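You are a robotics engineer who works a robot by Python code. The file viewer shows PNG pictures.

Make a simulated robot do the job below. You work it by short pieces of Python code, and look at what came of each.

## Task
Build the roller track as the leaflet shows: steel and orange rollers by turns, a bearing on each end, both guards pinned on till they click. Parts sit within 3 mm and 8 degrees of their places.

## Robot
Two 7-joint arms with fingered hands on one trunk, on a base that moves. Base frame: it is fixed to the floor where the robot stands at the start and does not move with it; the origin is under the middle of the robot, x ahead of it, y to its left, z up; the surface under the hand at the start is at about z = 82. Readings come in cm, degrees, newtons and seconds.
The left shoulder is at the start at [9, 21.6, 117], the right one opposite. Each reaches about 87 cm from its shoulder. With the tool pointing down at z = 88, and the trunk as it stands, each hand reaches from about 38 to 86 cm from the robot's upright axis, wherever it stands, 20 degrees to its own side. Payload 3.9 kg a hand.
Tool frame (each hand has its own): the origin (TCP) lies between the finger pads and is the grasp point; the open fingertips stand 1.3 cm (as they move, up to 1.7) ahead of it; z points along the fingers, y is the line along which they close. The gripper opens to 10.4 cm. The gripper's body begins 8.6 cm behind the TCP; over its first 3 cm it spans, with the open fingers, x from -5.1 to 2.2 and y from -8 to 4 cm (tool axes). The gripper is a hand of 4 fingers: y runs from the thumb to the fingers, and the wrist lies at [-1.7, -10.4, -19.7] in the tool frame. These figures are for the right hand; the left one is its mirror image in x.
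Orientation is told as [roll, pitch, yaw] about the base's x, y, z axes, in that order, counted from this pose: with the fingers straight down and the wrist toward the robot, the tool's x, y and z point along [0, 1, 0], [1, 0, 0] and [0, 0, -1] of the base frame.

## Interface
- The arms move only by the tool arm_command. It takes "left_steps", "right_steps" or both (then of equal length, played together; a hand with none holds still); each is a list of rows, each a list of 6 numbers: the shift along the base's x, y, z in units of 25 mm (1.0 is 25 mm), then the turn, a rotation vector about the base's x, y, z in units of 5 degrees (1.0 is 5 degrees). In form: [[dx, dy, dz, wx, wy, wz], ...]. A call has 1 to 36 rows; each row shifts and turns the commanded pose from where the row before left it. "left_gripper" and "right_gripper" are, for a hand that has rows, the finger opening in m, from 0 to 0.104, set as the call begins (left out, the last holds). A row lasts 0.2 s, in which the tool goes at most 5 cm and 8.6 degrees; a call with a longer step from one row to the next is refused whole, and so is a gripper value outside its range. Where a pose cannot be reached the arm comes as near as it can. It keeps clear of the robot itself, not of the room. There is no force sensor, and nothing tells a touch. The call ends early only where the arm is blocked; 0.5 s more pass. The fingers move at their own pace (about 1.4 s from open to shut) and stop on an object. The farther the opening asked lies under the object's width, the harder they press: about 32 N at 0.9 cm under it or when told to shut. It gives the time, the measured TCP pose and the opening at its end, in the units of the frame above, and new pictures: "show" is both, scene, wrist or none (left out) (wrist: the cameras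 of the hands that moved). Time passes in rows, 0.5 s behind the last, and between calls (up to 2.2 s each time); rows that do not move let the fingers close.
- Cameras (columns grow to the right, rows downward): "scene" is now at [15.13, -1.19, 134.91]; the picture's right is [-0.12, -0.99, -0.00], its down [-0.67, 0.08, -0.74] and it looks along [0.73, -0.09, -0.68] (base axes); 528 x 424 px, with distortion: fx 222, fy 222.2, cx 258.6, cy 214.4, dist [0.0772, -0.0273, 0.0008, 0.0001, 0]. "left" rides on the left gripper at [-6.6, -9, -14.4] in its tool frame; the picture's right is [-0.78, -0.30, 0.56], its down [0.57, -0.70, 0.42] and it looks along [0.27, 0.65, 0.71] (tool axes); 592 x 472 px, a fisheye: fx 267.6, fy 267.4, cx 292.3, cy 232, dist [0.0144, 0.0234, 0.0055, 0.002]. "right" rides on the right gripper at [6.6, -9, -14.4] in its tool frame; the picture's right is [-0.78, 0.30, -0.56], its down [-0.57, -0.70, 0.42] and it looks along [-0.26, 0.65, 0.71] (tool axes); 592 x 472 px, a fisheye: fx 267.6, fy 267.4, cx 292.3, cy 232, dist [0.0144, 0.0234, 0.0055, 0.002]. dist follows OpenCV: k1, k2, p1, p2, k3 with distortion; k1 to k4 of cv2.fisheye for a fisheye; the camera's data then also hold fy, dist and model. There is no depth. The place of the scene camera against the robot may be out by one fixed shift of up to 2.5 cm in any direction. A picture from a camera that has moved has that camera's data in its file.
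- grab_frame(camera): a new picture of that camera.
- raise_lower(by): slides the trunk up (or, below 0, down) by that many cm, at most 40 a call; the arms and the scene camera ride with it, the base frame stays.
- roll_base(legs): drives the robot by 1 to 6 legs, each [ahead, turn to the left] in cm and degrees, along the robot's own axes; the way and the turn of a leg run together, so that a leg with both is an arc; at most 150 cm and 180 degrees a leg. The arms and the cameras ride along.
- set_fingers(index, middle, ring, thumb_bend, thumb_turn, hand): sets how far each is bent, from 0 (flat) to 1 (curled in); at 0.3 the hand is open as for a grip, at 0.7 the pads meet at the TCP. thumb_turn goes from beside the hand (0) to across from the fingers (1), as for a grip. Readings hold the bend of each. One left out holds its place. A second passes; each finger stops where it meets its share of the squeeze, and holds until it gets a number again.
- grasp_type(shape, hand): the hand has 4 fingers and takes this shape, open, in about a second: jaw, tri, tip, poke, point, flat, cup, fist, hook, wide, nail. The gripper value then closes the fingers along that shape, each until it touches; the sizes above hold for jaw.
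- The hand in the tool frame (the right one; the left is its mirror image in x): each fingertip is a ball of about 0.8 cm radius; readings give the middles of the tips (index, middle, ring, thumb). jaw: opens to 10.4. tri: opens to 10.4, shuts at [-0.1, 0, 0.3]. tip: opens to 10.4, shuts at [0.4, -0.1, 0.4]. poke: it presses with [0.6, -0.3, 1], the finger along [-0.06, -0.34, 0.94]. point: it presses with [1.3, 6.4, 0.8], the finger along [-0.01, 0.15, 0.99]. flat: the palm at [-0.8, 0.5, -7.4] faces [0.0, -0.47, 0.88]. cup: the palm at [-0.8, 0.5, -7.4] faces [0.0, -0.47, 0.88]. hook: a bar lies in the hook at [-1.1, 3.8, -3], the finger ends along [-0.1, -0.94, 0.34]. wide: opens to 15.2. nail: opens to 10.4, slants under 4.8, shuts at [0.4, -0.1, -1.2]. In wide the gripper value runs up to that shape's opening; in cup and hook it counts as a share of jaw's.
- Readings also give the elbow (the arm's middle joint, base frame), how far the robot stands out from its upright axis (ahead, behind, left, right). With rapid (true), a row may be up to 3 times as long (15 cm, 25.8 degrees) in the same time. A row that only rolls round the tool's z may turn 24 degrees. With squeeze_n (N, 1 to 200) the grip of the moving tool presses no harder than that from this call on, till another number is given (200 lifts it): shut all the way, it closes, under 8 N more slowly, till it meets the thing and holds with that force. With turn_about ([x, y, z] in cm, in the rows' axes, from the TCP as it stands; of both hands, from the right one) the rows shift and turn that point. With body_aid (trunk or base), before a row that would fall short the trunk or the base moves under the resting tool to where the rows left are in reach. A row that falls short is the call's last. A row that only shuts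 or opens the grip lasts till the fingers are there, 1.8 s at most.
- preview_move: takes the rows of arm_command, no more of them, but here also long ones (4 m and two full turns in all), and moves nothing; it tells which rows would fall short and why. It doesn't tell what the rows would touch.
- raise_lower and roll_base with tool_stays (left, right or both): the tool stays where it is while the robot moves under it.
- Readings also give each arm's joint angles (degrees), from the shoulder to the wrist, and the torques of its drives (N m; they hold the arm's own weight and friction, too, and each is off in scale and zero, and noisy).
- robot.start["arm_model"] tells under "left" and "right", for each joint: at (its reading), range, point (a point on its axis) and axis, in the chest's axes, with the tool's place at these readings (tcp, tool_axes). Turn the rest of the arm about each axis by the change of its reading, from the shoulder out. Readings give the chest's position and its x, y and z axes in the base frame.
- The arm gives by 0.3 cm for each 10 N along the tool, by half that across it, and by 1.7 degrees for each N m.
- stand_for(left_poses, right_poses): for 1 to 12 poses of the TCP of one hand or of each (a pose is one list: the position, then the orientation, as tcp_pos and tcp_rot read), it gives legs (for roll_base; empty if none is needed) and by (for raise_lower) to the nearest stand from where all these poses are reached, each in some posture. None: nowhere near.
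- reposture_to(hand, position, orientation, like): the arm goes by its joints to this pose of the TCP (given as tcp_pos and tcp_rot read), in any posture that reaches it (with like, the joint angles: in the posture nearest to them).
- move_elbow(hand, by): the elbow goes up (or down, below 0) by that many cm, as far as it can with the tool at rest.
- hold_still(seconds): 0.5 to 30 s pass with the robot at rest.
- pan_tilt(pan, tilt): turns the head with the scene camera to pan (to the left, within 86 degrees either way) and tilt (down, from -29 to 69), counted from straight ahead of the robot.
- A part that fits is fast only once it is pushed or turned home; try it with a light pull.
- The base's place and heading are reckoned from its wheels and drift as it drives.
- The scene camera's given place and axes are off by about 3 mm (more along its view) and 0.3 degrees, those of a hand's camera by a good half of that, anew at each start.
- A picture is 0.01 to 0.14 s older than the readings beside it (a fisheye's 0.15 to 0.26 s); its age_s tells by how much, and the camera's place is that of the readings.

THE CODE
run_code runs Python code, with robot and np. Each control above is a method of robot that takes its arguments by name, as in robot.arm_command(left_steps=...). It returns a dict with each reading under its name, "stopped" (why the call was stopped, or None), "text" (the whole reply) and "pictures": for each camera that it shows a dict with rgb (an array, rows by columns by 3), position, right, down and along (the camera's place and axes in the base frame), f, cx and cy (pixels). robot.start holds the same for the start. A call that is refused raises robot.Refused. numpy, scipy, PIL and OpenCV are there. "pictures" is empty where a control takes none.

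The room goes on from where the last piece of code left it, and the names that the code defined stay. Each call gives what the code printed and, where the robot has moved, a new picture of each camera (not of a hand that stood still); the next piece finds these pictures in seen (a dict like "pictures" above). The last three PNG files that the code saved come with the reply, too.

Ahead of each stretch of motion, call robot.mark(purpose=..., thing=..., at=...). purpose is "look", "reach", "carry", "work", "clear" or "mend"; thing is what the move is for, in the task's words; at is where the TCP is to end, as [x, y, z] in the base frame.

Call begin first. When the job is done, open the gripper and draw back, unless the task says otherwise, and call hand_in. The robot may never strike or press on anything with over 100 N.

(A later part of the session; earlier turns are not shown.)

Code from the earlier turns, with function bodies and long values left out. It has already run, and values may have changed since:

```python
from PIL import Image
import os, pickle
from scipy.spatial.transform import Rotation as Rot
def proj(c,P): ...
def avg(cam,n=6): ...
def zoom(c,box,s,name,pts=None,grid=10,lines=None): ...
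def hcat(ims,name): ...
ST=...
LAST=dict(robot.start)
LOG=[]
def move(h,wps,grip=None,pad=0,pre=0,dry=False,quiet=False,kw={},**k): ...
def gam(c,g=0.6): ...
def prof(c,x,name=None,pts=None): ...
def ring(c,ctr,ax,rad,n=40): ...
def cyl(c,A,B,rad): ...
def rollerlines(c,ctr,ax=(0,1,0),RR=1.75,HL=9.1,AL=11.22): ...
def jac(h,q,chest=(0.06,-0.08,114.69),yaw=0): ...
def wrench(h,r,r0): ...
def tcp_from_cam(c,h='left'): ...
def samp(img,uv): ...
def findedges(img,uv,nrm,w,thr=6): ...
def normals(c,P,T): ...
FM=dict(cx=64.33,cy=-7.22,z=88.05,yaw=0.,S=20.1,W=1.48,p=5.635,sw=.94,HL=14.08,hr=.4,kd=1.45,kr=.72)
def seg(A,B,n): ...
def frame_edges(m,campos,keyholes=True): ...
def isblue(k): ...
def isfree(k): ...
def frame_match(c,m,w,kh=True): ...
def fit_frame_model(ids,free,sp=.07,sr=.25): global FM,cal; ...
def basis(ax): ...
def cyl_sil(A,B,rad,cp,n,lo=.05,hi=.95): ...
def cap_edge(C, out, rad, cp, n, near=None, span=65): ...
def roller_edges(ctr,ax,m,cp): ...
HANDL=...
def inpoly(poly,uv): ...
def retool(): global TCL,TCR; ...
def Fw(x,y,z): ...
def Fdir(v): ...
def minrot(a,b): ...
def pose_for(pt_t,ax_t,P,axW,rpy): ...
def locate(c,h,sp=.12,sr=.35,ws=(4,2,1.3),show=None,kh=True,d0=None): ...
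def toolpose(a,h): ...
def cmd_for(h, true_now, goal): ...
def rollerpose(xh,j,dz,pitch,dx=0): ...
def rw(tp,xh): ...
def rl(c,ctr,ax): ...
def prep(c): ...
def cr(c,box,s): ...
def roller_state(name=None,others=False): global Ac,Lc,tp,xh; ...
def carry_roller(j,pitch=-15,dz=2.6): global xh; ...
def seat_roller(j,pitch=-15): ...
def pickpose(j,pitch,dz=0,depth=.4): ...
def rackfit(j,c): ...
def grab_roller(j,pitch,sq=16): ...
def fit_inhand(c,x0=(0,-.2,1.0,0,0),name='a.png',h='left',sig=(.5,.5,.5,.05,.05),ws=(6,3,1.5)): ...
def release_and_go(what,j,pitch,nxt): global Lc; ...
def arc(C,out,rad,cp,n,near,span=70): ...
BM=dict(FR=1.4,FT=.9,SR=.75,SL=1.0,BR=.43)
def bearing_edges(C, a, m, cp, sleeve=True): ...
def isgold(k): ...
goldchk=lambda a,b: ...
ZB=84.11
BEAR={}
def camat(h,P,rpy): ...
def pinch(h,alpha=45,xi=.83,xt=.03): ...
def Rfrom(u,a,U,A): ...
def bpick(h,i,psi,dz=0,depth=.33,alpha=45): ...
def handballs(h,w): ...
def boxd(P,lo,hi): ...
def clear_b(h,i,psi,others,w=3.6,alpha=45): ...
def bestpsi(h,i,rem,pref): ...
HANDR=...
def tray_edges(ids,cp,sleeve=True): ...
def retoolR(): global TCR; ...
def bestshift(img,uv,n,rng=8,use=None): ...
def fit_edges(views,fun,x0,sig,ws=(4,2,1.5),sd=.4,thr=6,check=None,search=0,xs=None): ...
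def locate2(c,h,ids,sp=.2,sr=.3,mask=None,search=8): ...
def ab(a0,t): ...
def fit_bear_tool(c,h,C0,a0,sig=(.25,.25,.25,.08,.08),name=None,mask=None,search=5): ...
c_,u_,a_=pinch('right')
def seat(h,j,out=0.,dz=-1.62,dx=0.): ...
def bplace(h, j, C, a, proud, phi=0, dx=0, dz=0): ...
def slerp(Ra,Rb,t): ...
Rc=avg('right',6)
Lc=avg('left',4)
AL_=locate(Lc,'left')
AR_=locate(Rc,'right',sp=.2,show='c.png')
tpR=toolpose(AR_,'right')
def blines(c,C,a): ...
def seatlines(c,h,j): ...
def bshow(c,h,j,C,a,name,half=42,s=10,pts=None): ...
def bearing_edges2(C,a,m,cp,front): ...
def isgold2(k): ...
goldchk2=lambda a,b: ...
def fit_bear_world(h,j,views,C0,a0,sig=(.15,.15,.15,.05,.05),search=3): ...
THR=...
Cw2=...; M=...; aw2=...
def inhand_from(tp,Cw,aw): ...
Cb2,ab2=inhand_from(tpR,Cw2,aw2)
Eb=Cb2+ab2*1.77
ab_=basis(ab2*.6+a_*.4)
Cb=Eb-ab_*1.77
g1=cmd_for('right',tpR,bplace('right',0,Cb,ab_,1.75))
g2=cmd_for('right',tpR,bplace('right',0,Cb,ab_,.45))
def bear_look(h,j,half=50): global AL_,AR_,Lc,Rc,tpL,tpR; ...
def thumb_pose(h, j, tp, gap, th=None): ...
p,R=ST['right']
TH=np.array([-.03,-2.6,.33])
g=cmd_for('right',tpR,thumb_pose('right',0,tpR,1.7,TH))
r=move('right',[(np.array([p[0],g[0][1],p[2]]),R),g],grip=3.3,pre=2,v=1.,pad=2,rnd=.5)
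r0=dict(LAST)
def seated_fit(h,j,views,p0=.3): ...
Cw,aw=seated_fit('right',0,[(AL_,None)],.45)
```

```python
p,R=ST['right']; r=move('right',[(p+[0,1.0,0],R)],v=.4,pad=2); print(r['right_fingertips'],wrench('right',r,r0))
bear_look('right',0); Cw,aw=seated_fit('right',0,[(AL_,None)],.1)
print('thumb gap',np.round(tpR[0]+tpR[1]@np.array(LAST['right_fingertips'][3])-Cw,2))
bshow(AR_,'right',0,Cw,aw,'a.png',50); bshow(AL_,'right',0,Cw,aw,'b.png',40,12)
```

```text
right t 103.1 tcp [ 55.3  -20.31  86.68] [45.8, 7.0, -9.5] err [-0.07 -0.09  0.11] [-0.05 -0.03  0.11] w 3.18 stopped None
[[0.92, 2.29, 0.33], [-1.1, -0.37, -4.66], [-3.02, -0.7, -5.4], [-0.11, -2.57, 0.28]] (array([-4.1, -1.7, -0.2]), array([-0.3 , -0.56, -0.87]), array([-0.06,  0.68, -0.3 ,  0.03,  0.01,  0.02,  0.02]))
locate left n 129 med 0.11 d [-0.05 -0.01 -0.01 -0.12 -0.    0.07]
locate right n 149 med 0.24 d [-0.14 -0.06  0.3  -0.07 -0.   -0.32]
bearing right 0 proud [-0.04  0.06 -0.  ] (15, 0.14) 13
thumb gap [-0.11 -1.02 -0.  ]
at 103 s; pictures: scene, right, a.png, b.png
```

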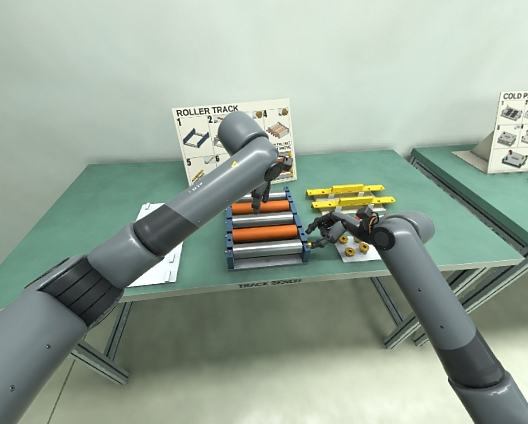

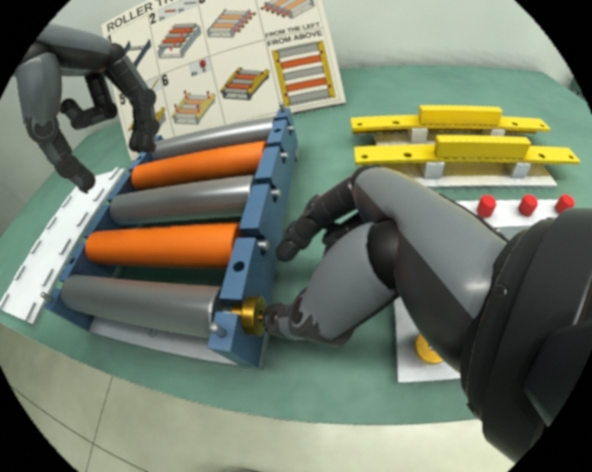

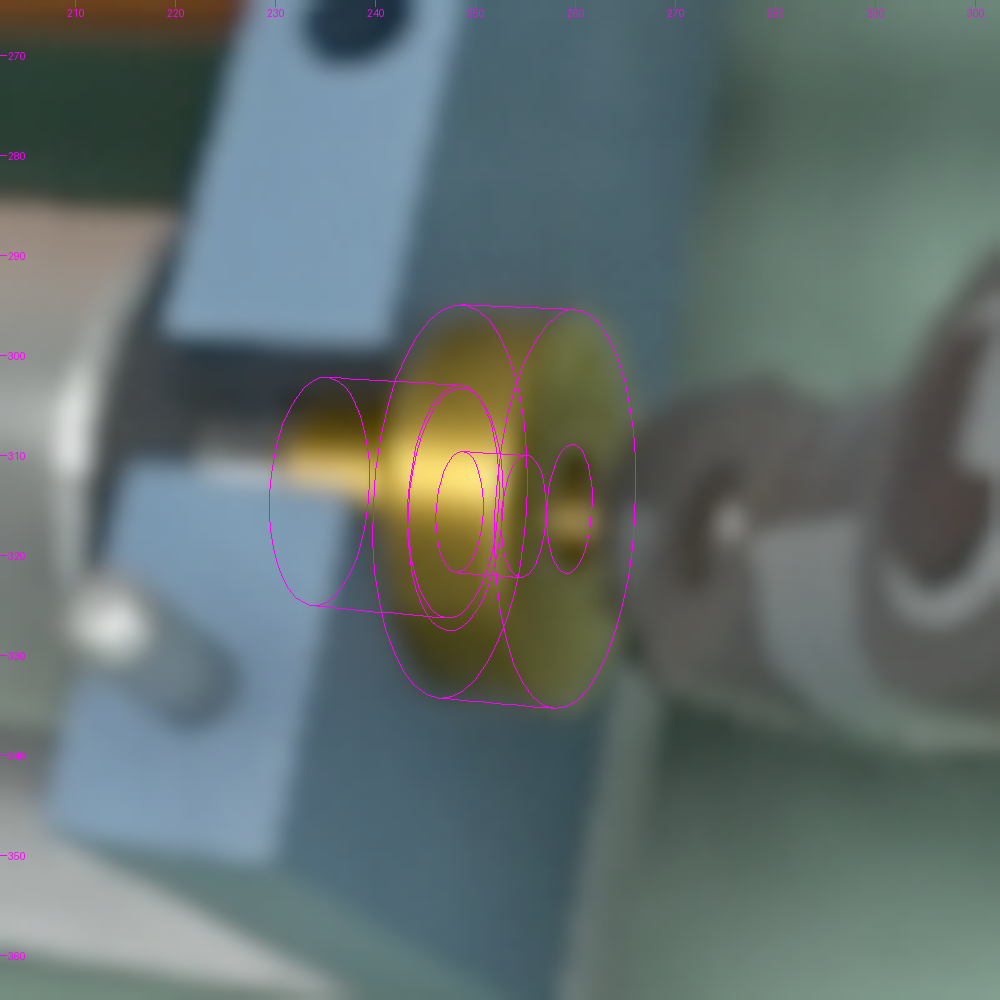

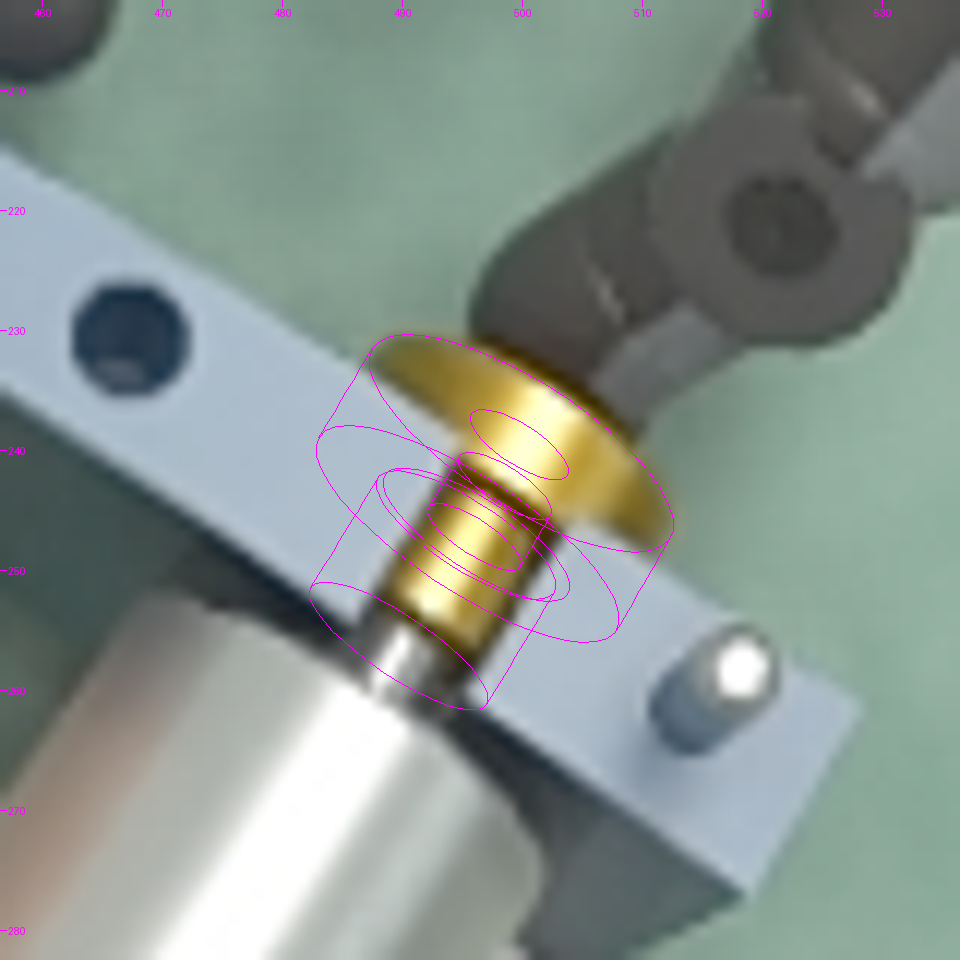

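```python
p,R=ST['right']; r=move('right',[(p+[0,.55,0],R)],v=.4,pad=2); print(r['right_fingertips'],wrench('right',r,r0),r['chest position'])
bear_look('right',0); Cw,aw=seated_fit('right',0,[(AL_,None)],0)
print('thumb gap',np.round(tpR[0]+tpR[1]@np.array(LAST['right_fingertips'][3])-Cw,2),Lc['position'])
bshow(AR_,'right',0,Cw,aw,'a.png',50); bshow(AL_,'right',0,Cw,aw,'b.png',40,12)
```

```text
right t 104.8 tcp [ 55.24 -20.32  86.75] [45.4, 7.0, -9.4] err [-0.13 -0.65  0.18] [-0.44  0.04  0.26] w 3.24 stopped None
[[0.92, 2.29, 0.33], [-1.1, -0.37, -4.66], [-3.02, -0.7, -5.4], [-0.23, -2.38, 0.28]] (array([ -4.5, -11.7,   0.4]), array([-0.5 , -0.52, -0.65]), array([-0.07,  0.84, -0.37,  0.04,  0.01,  0.02,  0.02])) [0.02, -0.28, 114.64]
locate left n 131 med 0.13 d [-0.19  0.06 -0.   -0.13  0.02  0.04]
locate right n 154 med 0.25 d [-0.19 -0.03  0.18 -0.12  0.04 -0.22]
bearing right 0 proud [-0.04  0.07 -0.  ] (15, 0.17) 13
thumb gap [-0.03 -1.05 -0.11] [ 53.75 -10.39 110.47]
at 105 s; pictures: scene, a.png, b.png
```

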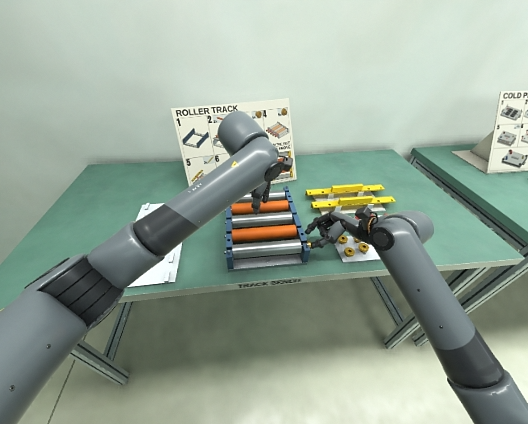

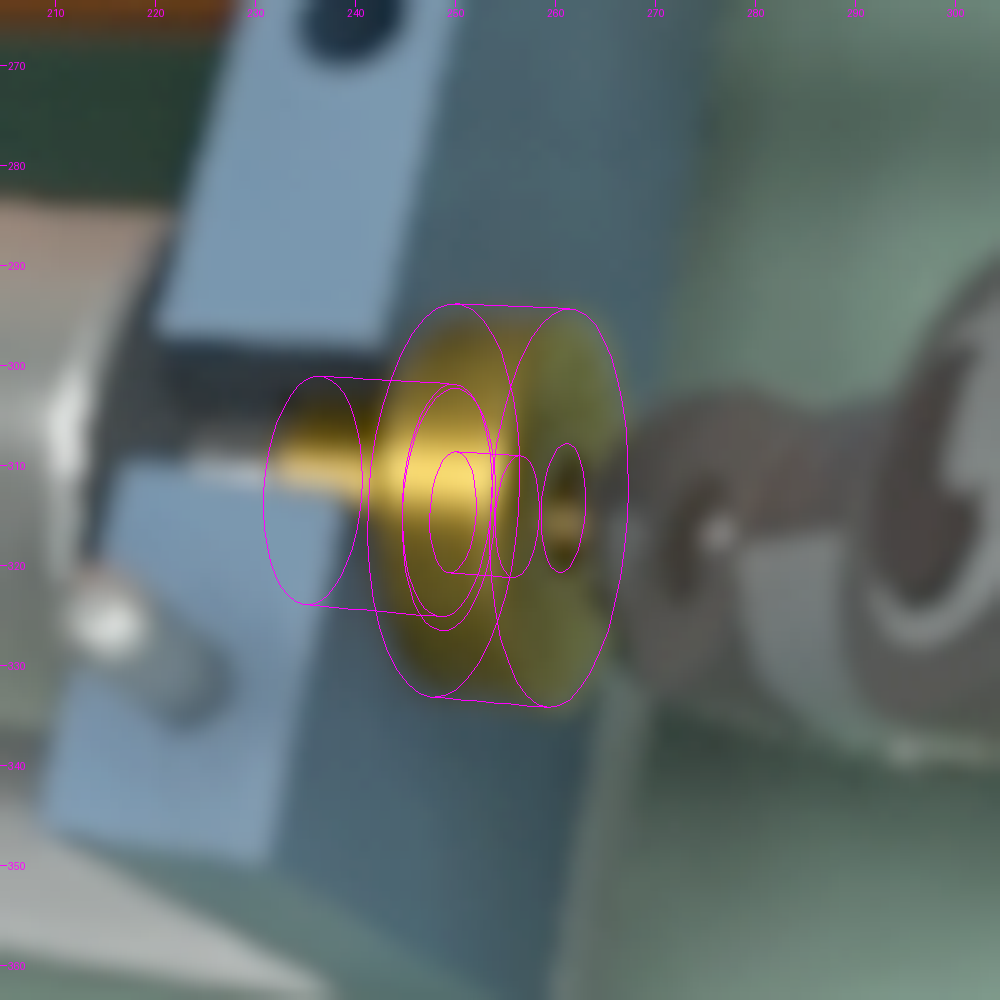

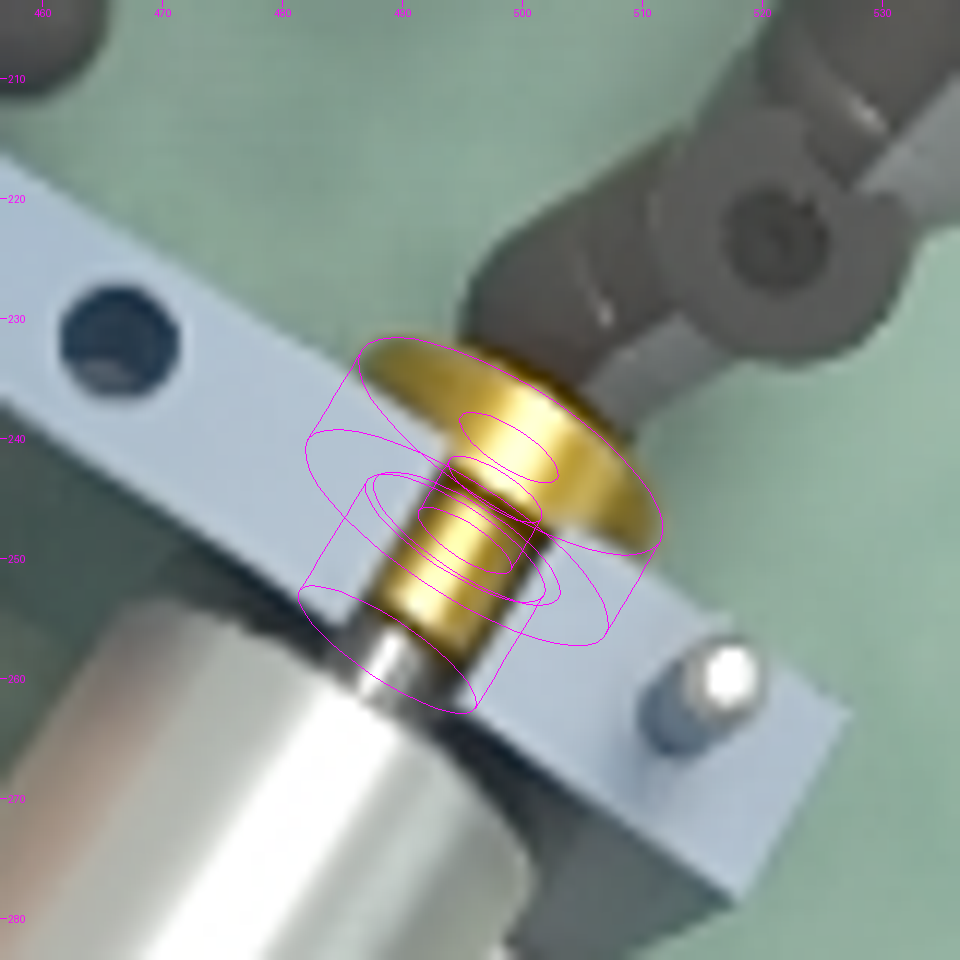

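```python
REM=set(range(10))-{7}
BIAS={'right':np.array([0,.03,.31]),'left':np.zeros(3)}
def to_tray(h,i,psi):
    global tpH
    s=-1 if h=='right' else 1; p,R=ST[h]
    robot.mark(purpose='reach',thing='bearing',at=list(np.round(bpick(h,i,psi)[0],1)))
    g=bpick(h,i,psi,3.5); g=(g[0]+BIAS[h],g[1])
    wps=[(p+[0,s*2.5,1.5],R,1.5),(g[0]+[0,0,2.5]+basis((p-g[0])*[1,1,0])*2,slerp(R,g[1],.93)),(g[0],g[1],1.6)]
    r=move(h,wps,grip=3.6,pad=2)
    return tray_look(h,i,psi)
def tray_look(h,i,psi):
    global tpH,Hc,AH
    Hc=avg(h,4); AH,d=locate2(Hc,h,sorted(REM),mask=HANDR if h=='right' else HANDL); tpH=toolpose(AH,h)
    print('true-cmd',np.round(tpH[0]-ST[h][0],2),LAST[h+'_fingertips'][0],LAST[h+'_fingertips'][3])
    f=lambda x,cp: bearing_edges(np.r_[x,ZB],(0,0,-1),BM,cp)
    cx,cy=proj(AH,BEAR[i])[0].astype(int)
    zoom(gam(Hc,.7),(cx-80,cy-110,cx+80,cy+90),5,'a.png',pts=proj(AH,tray_edges(sorted(REM),AH['position'])[0]))
robot.mark(purpose='clear',thing='bearing',at=[55.3,-22.5,88])
print([(psi,round(clear_b('right',8,psi,REM),2)) for psi in (35,40,45,50,55)])
to_tray('right',8,45)
Lc=avg('left',3); AL_=locate(Lc,'left'); print(Lc['position'],LAST['chest position'],LAST['robot x, y, heading']); seated_fit('right',0,[(AL_,None)],0)
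```

```text
[(35, np.float64(0.43)), (40, np.float64(0.47)), (45, np.float64(0.58)), (50, np.float64(0.74)), (55, np.float64(0.65))]
right t 109.1 tcp [ 51.8  -44.12  88.38] [-44.4, -8.2, 38.3] err [ 0.03 -0.13  0.23] [-0.03  0.05  0.15] w 3.46 stopped None
locate2 (432, 0.34) d [-0.4  -0.03  0.04 -0.03 -0.37 -0.12]
true-cmd [ 0.03 -0.09 -0.11] [0.93, 2.47, 0.4] [0.0, -2.8, 0.29]
locate left n 134 med 0.12 d [-0.08 -0.04  0.02 -0.07 -0.11  0.01]
[ 53.74  -9.95 110.53] [0.06, -0.01, 114.42] [0.37, -0.06, 0.0]
bearing right 0 proud [ 0.02 -0.04 -0.  ] (16, 0.22) 11
at 109 s; pictures: scene, right, a.png
```

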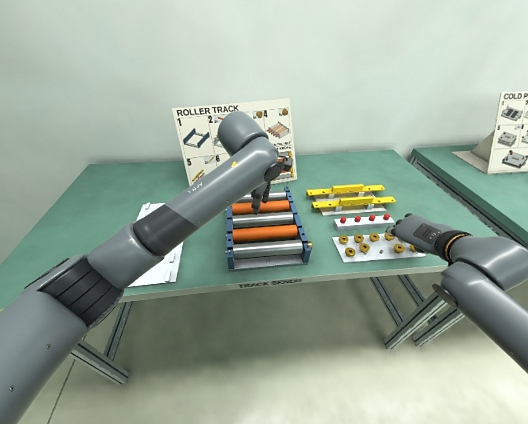

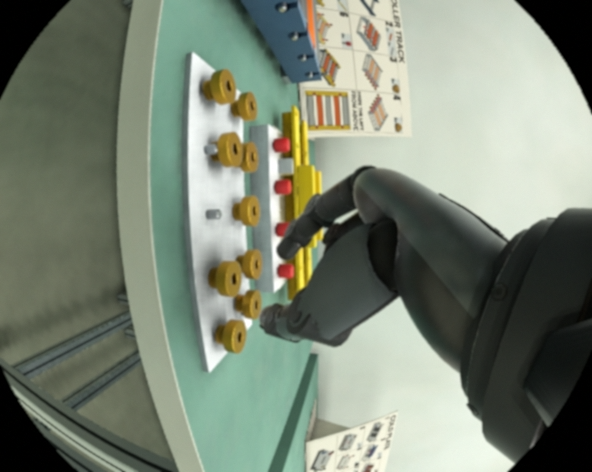

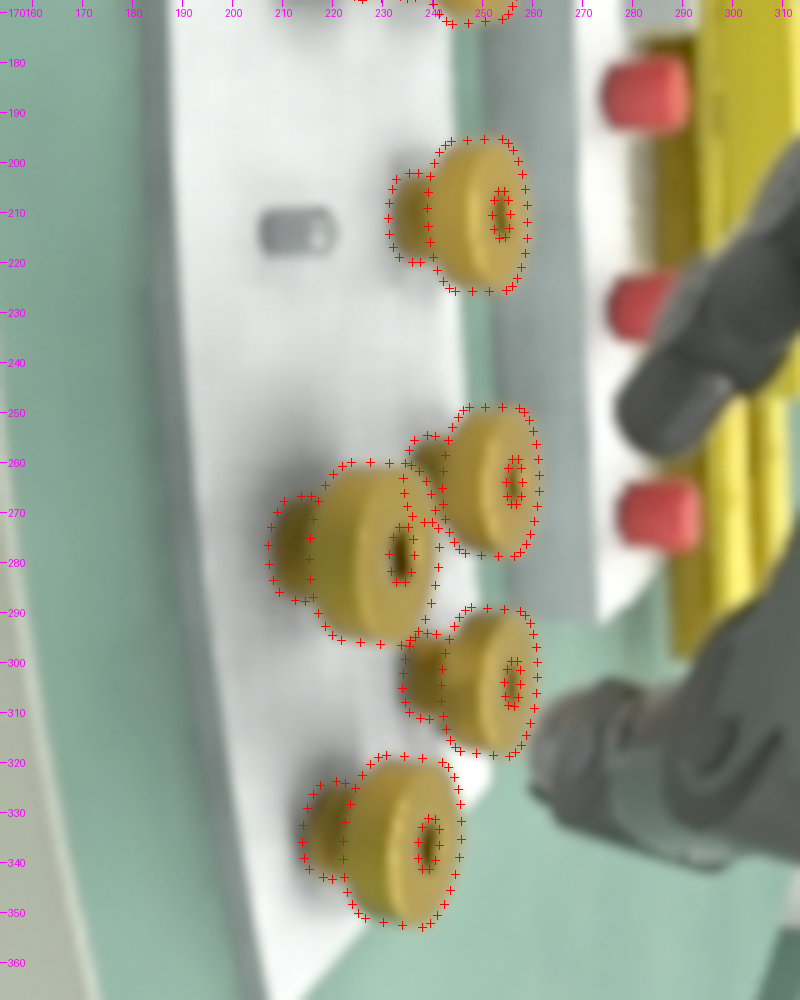

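```python
def grab_bearing(h,i,psi,sq=10):
    global Cb,ab_
    c_,u_,a_=pinch(h); goal=bpick(h,i,psi); goal=(goal[0]-.04*(goal[1]@u_),goal[1])
    g=cmd_for(h,tpH,goal); r=move(h,[(g[0]+[0,0,2.2],g[1]),g],v=1.2,pad=1)
    c=avg(h,4); A,d=locate2(c,h,[k for k in sorted(REM)],mask=HANDR if h=='right' else HANDL); t=toolpose(A,h)
    Ct,at=inhand_from(t,BEAR[i],np.array([0,0,-1.]))
    mask=THR if h=='right' else None
    Cg,ag=fit_bear_tool(c,h,Ct,at,sig=(.1,.1,.1,.005,.005),name='a.png',mask=HANDR if h=='right' else HANDL,search=3)
    off=Cg-c_; e=np.array([off@u_,off@np.cross(u_,a_),-off@a_]); print('offset u, side, depth',np.round(e,2),'(tray fit',np.round(Ct,2),')')
    if abs(e[1])>.2 or not .17<e[2]<.52 or abs(e[0])>.3:
        corr=t[1]@(off+.33*a_-.04*u_); print('correcting',np.round(corr,2)); p,R=ST[h]; move(h,[(p+corr,R)],v=.5); Cg=c_-.33*a_+.04*u_
    r=move(h,[],grip=0,pad=1,kw=dict(squeeze_n=sq)); print(r[h+'_fingertips'][0],r[h+'_fingertips'][3])
    Cb,ab_=Cg.copy(),at.copy(); REM.discard(i)
def bear_measure(h,j):
    global Cb,ab_,tpH
    bear_look(h,j); tpH=tpR if h=='right' else tpL
    Cw,aw=tpH[0]+tpH[1]@Cb,tpH[1]@ab_
    Cw2,aw2,M=fit_bear_world(h,j,[(AR_,THR if h=='right' else None),(AL_,None if h=='right' else THL)],Cw,aw)
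    bshow(AR_,h,j,Cw2,aw2,'a.png',45,9,pts=M[0][0][M[0][2]]); bshow(AL_,h,j,Cw2,aw2,'b.png',40,10,pts=M[1][0][M[1][2]])
    hcat([Image.open('a.png'),Image.open('b.png')],'a.png'); os.remove('b.png')
    C2,a2=inhand_from(tpH,Cw2,aw2); print('in hand',np.round(C2,2),np.round(a2,3),'was',np.round(Cb,2),np.round(ab_,3))
    E=C2+a2*1.77; ab_=basis(a2*.65+ab_*.35); Cb=E-ab_*1.77
def carry_bearing(h,j,phi=0):
    s=-1 if h=='right' else 1
    g=bplace(h,j,Cb,ab_,2.5,phi); g=(g[0]+PB[h],g[1]); p,R=ST[h]
    robot.mark(purpose='carry',thing='bearing',at=list(np.round(bplace(h,j,Cb,ab_,0,phi)[0],1)))
    wps=[(p+[0,0,4.5],R,1.4),(g[0]+[0,s*3.5,3.5],slerp(R,g[1],.88)),(g[0],g[1],1.5)]
    r=move(h,wps,pad=2,rnd=1.8); print(r[h+'_fingertips'][0],r[h+'_fingertips'][3])
    bear_measure(h,j)
PB={'right':np.array([-.05,-.1,.12]),'left':np.zeros(3)}
grab_bearing('right',8,45)
```

```text
right t 110.8 tcp [ 51.88 -43.95  84.44] [-44.4, -8.2, 38.3] err [ 0.17  0.01 -0.  ] [-0.09 -0.26  0.26] w 3.46 stopped None
locate2 (279, 0.36) d [-0.18  0.01 -0.11 -0.11 -0.2  -0.24]
bearing in hand [ 0.05 -0.03  0.03] [ 0.692 -0.144  0.707] tilt [ 0.1 -0.2] [0.03 0.04 0.06 0.   0.  ] (43, 0.29)
offset u, side, depth [-0.08 -0.03  0.49] (tray fit [ 0.07 -0.03  0.02] )
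right t 112.8 tcp [ 51.87 -44.    84.45] [-44.4, -8.2, 38.2] err [ 0.16 -0.04  0.01] [-0.09 -0.26  0.16] w 2.01 stopped None
[0.83, 1.43, 0.42] [-0.16, -1.83, 0.24]
at 113 s; pictures: scene, right, a.png
```

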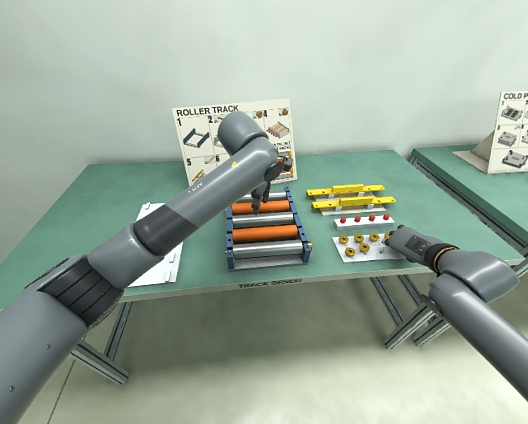

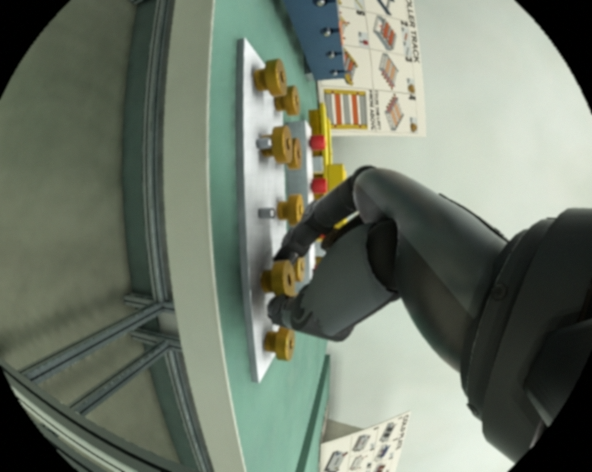

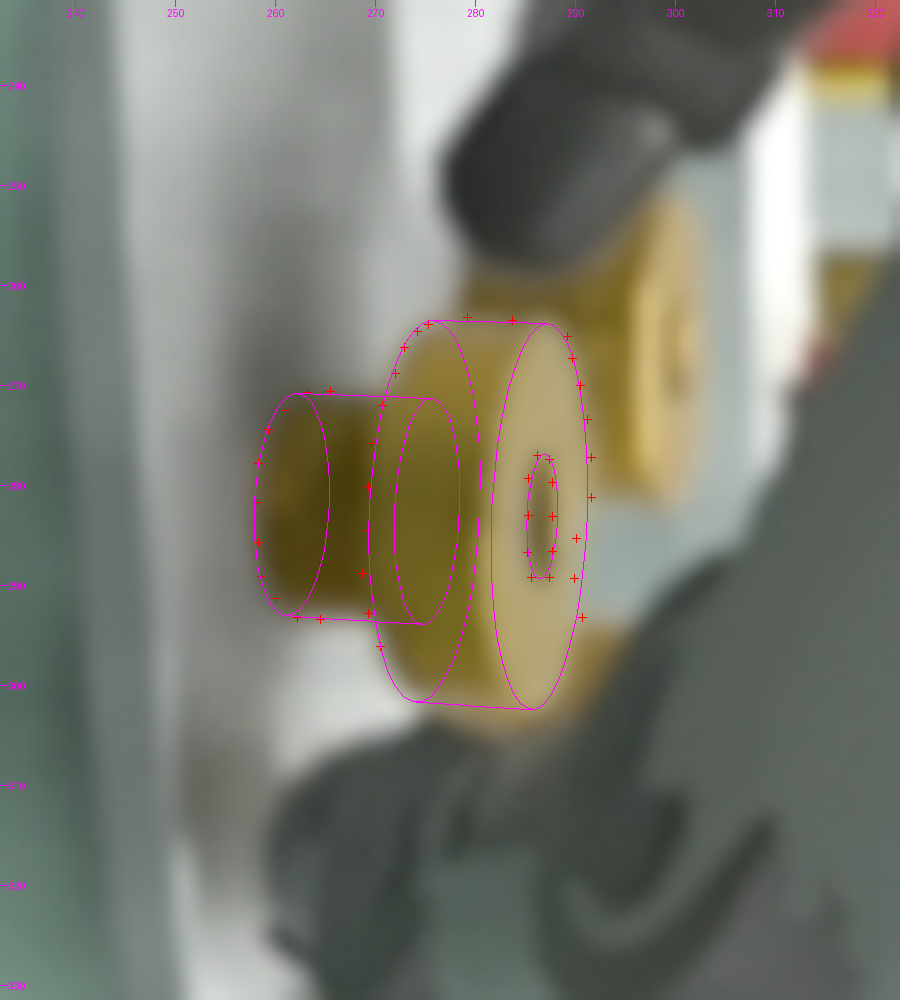

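```python
carry_bearing('right',1)
```

```text
right t 117.9 tcp [ 58.69 -21.42  86.62] [44.5, 6.8, -8.8] err [ 0.11 -0.    0.02] [-0.01  0.04 -0.12] w 0.0 stopped None
[0.67, 0.26, 0.36] [-0.2, -0.37, 0.13]
locate left n 134 med 0.13 d [-0.07 -0.03  0.03 -0.06 -0.09  0.  ]
locate right n 151 med 0.22 d [-0.23 -0.03  0.4  -0.06  0.05 -0.2 ]
sleeve end dx,out,dz [0.29 1.46 0.03] proud 2.43 axis deg x,z [0.2 0.1] [0.15 0.15 0.15 0.05 0.05] (0, None)
in hand [ 0.05 -0.03  0.03] [ 0.693 -0.147  0.706] was [ 0.05 -0.03  0.03] [ 0.693 -0.147  0.706]
at 118 s; pictures: scene, right, a.png
```

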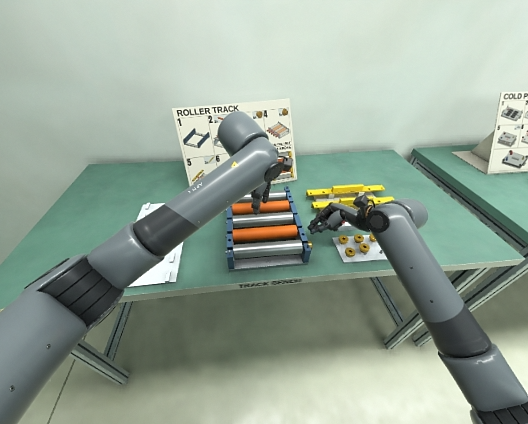

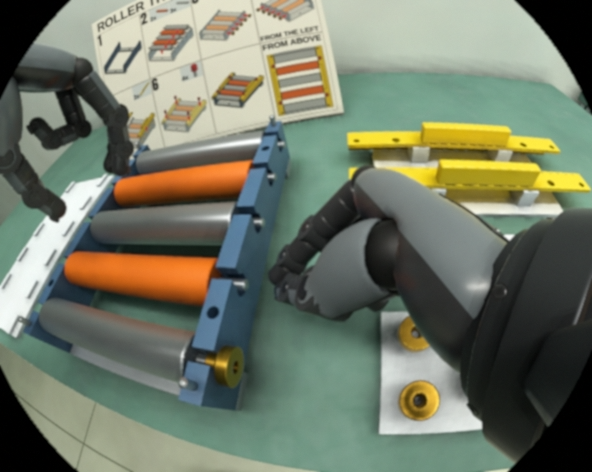

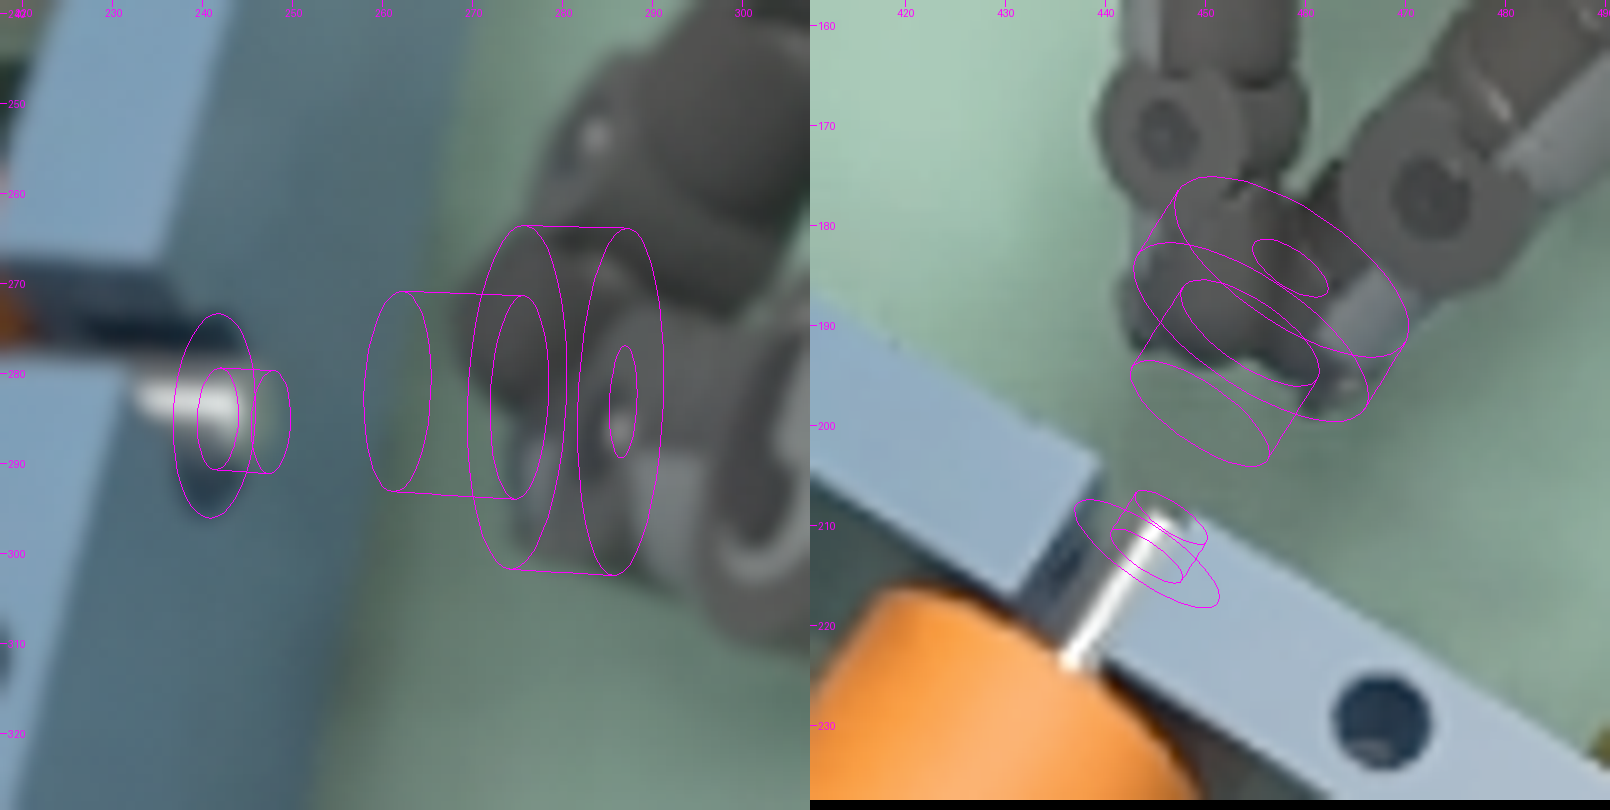

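```python
Sn=avg('scene',6)
zoom(gam(Sn,.8),(300,195,460,300),8,'a.png'); zoom(gam(Lc,.8),(440,0,592,220),5,'b.png'); zoom(gam(Rc,.8),(360,290,500,450),6,'c.png')
Image.fromarray(Lc['rgb']).save('d.png')
```

```text
at 118 s; pictures: b.png, c.png, d.png
```

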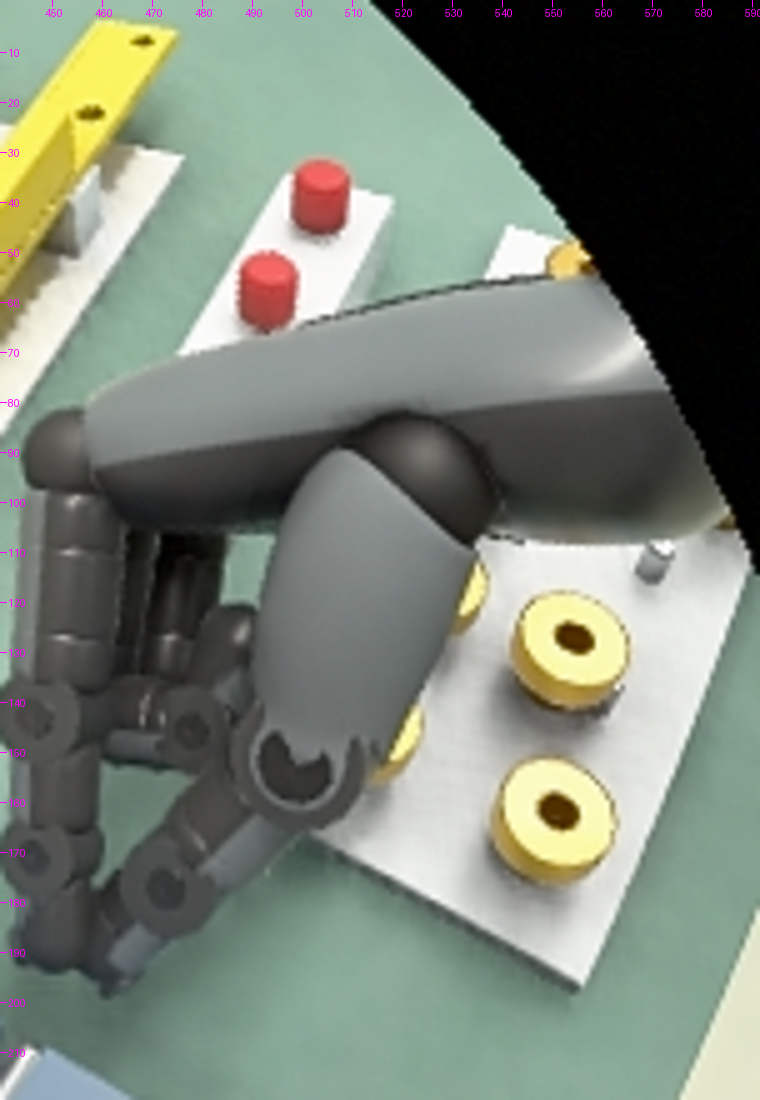

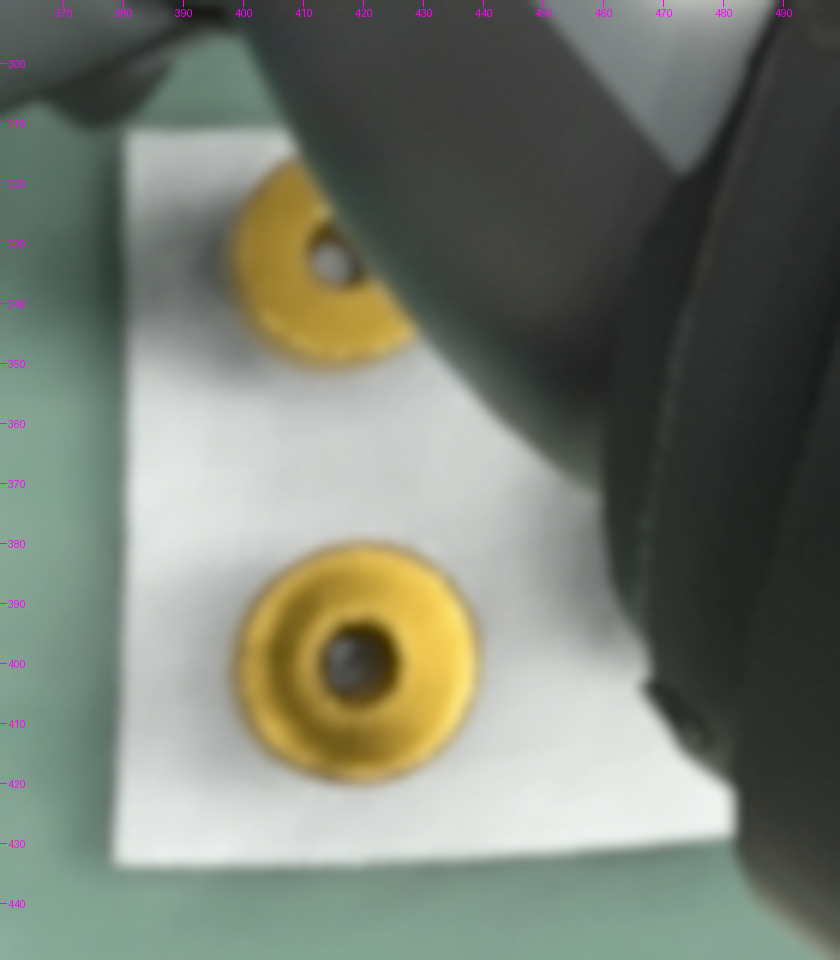

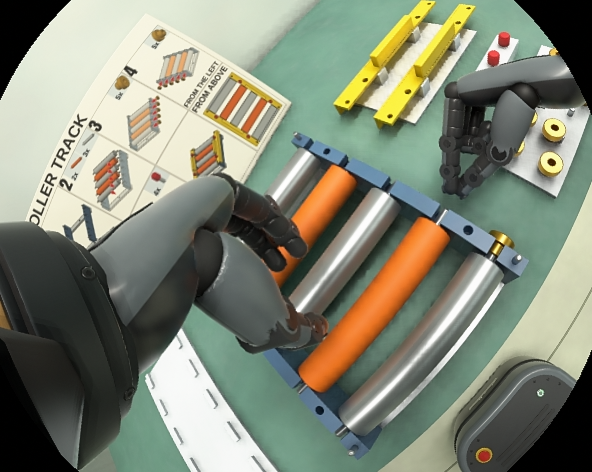

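```python
zoom(gam(Sn,.8),(300,195,460,300),8,'a.png'); zoom(gam(Lc,.8),(552,80,592,130),16,'b.png',pts=proj(AL_,[BEAR[8],BEAR[7],BEAR[8]-[0,0,1.8]]))
print(proj(AL_,[BEAR[8],BEAR[7],BEAR[8]-[0,0,1.8]]))
Image.fromarray(Sn['rgb']).resize((1056,848),Image.BICUBIC).save('c.png')
for r in LOG[-4:]: print(r['time'],r['right_gripper_width'],r['right_fingertips'],r['right_bend'])
```

```text
[[583.19088338  79.76404352]
 [574.52592063 103.89063198]
 [578.38834869  90.37360958]]
109.1 3.46 [[0.93, 2.47, 0.4], [-1.1, -0.37, -4.66], [-3.02, -0.7, -5.4], [0.0, -2.8, 0.29]] [0.56, 0.93, 0.95, 0.57, 1.0]
110.8 3.46 [[0.93, 2.47, 0.4], [-1.1, -0.37, -4.66], [-3.02, -0.7, -5.4], [0.0, -2.8, 0.29]] [0.56, 0.93, 0.95, 0.57, 1.0]
112.8 2.01 [[0.83, 1.43, 0.42], [-1.12, -0.46, -5.57], [-2.99, -0.77, -6.24], [-0.16, -1.83, 0.24]] [0.64, 0.99, 1.0, 0.62, 1.0]
117.9 0.0 [[0.67, 0.26, 0.36], [-1.0, -0.25, -5.72], [-3.03, -0.48, -6.43], [-0.2, -0.37, 0.13]] [0.71, 1.0, 1.0, 0.7, 1.0]
at 118 s; pictures: a.png, b.png, c.png
```

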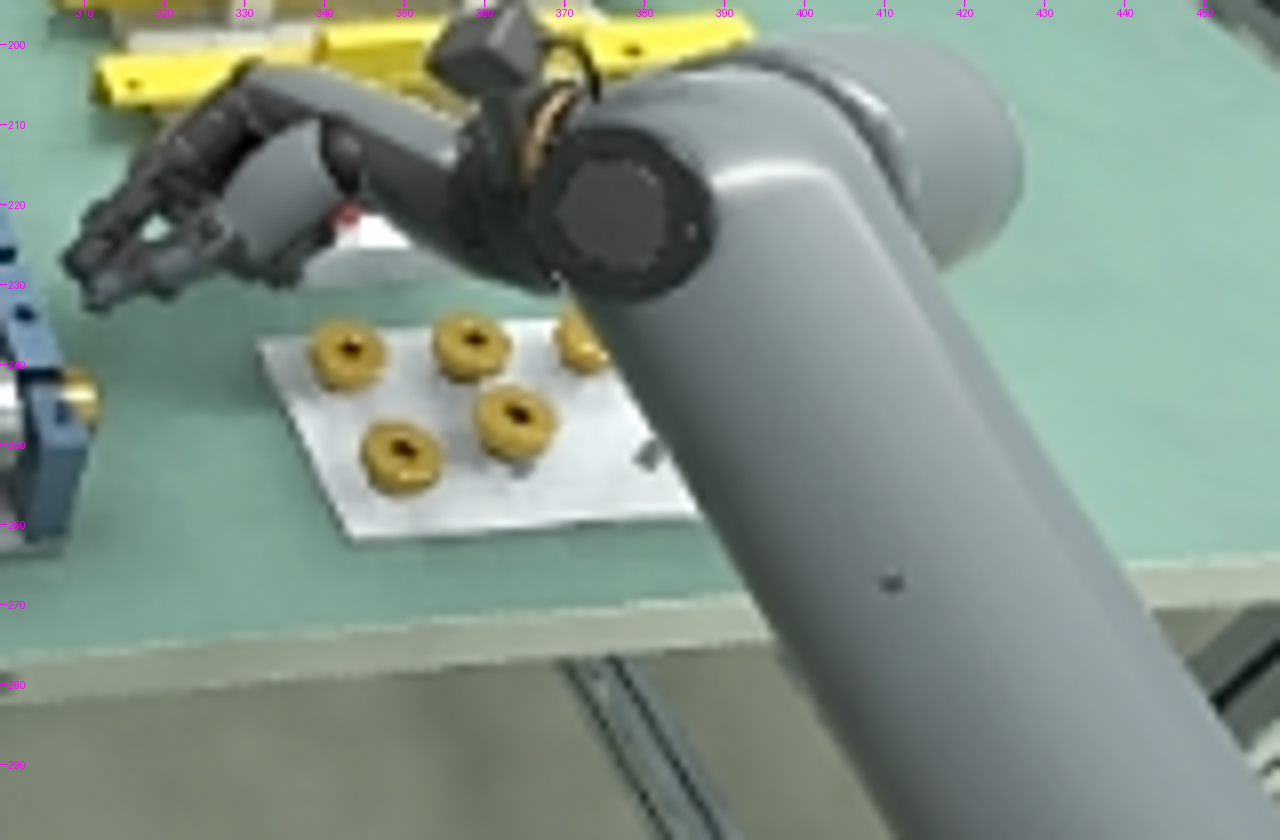

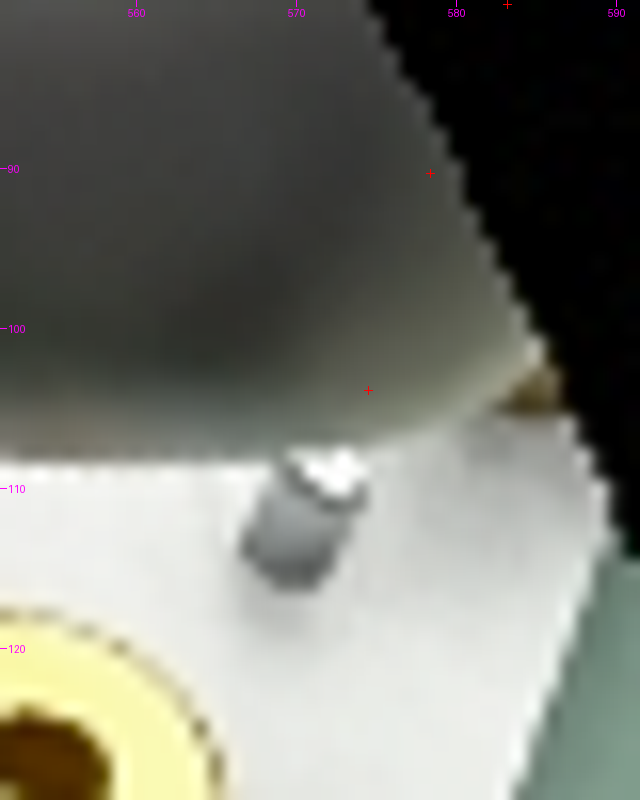

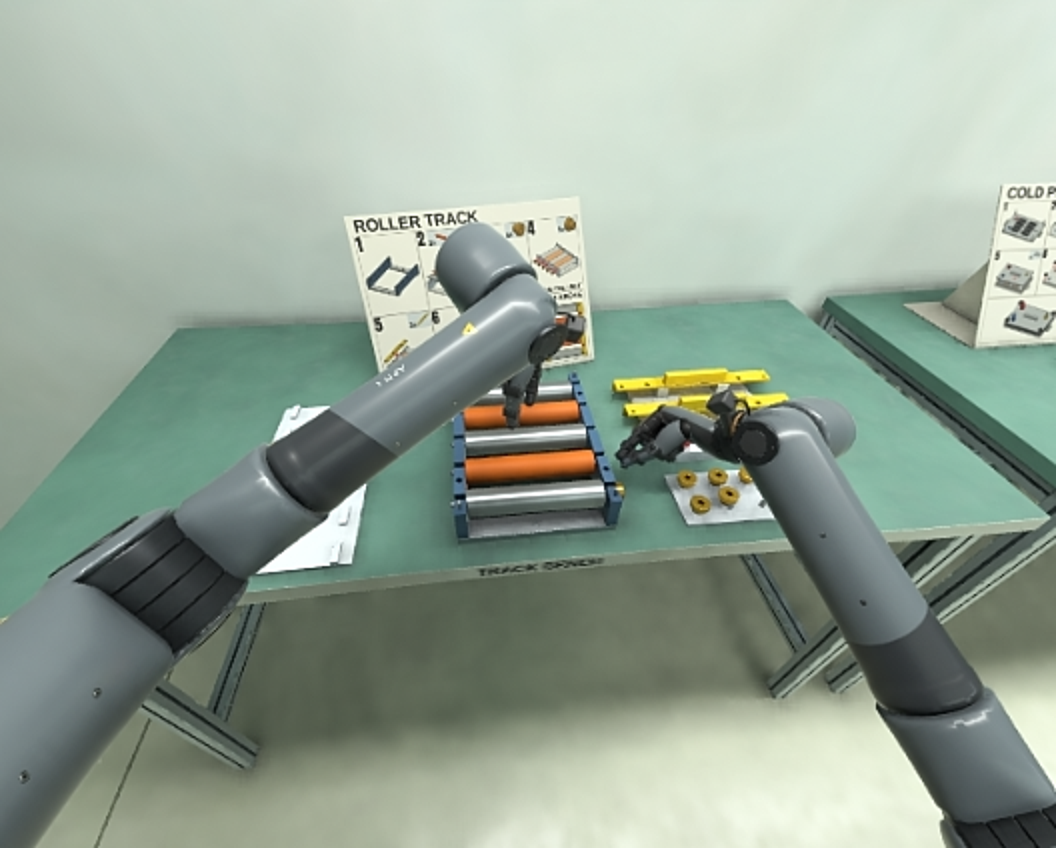

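```python
h='right'; p,R=ST[h]; g=bpick(h,8,35,5.0); g=(g[0]+BIAS[h]+[0,1,0],g[1])
robot.mark(purpose='mend',thing='bearing',at=list(np.round(g[0],1)))
r=move(h,[(p+[0,-2.5,2],R,1.8),(g[0],g[1],2.5)],grip=3.6,pad=2)
Hc=avg('right',5); Sn=avg('scene',6); Lc=avg('left',3)
AH,d=locate2(Hc,h,sorted(REM),mask=HANDR)
zoom(gam(Hc,.7),(150,150,330,380),5,'a.png',pts=proj(AH,tray_edges(sorted(REM),AH['position'])[0])); zoom(gam(Sn,.8),(330,215,440,280),10,'b.png'); zoom(gam(Lc,.8),(512,40,592,130),11,'c.png')
```

```text
right t 122.0 tcp [ 51.74 -42.94  89.61] [-44.6, -8.3, 27.9] err [-0.02  0.05 -0.04] [-0.15 -0.13 -0.28] w 3.67 stopped None
locate2 (402, 0.39) d [-0.33  0.03 -0.03 -0.28 -0.2  -0.19]
at 122 s; pictures: scene, right, a.png, b.png, c.png
```

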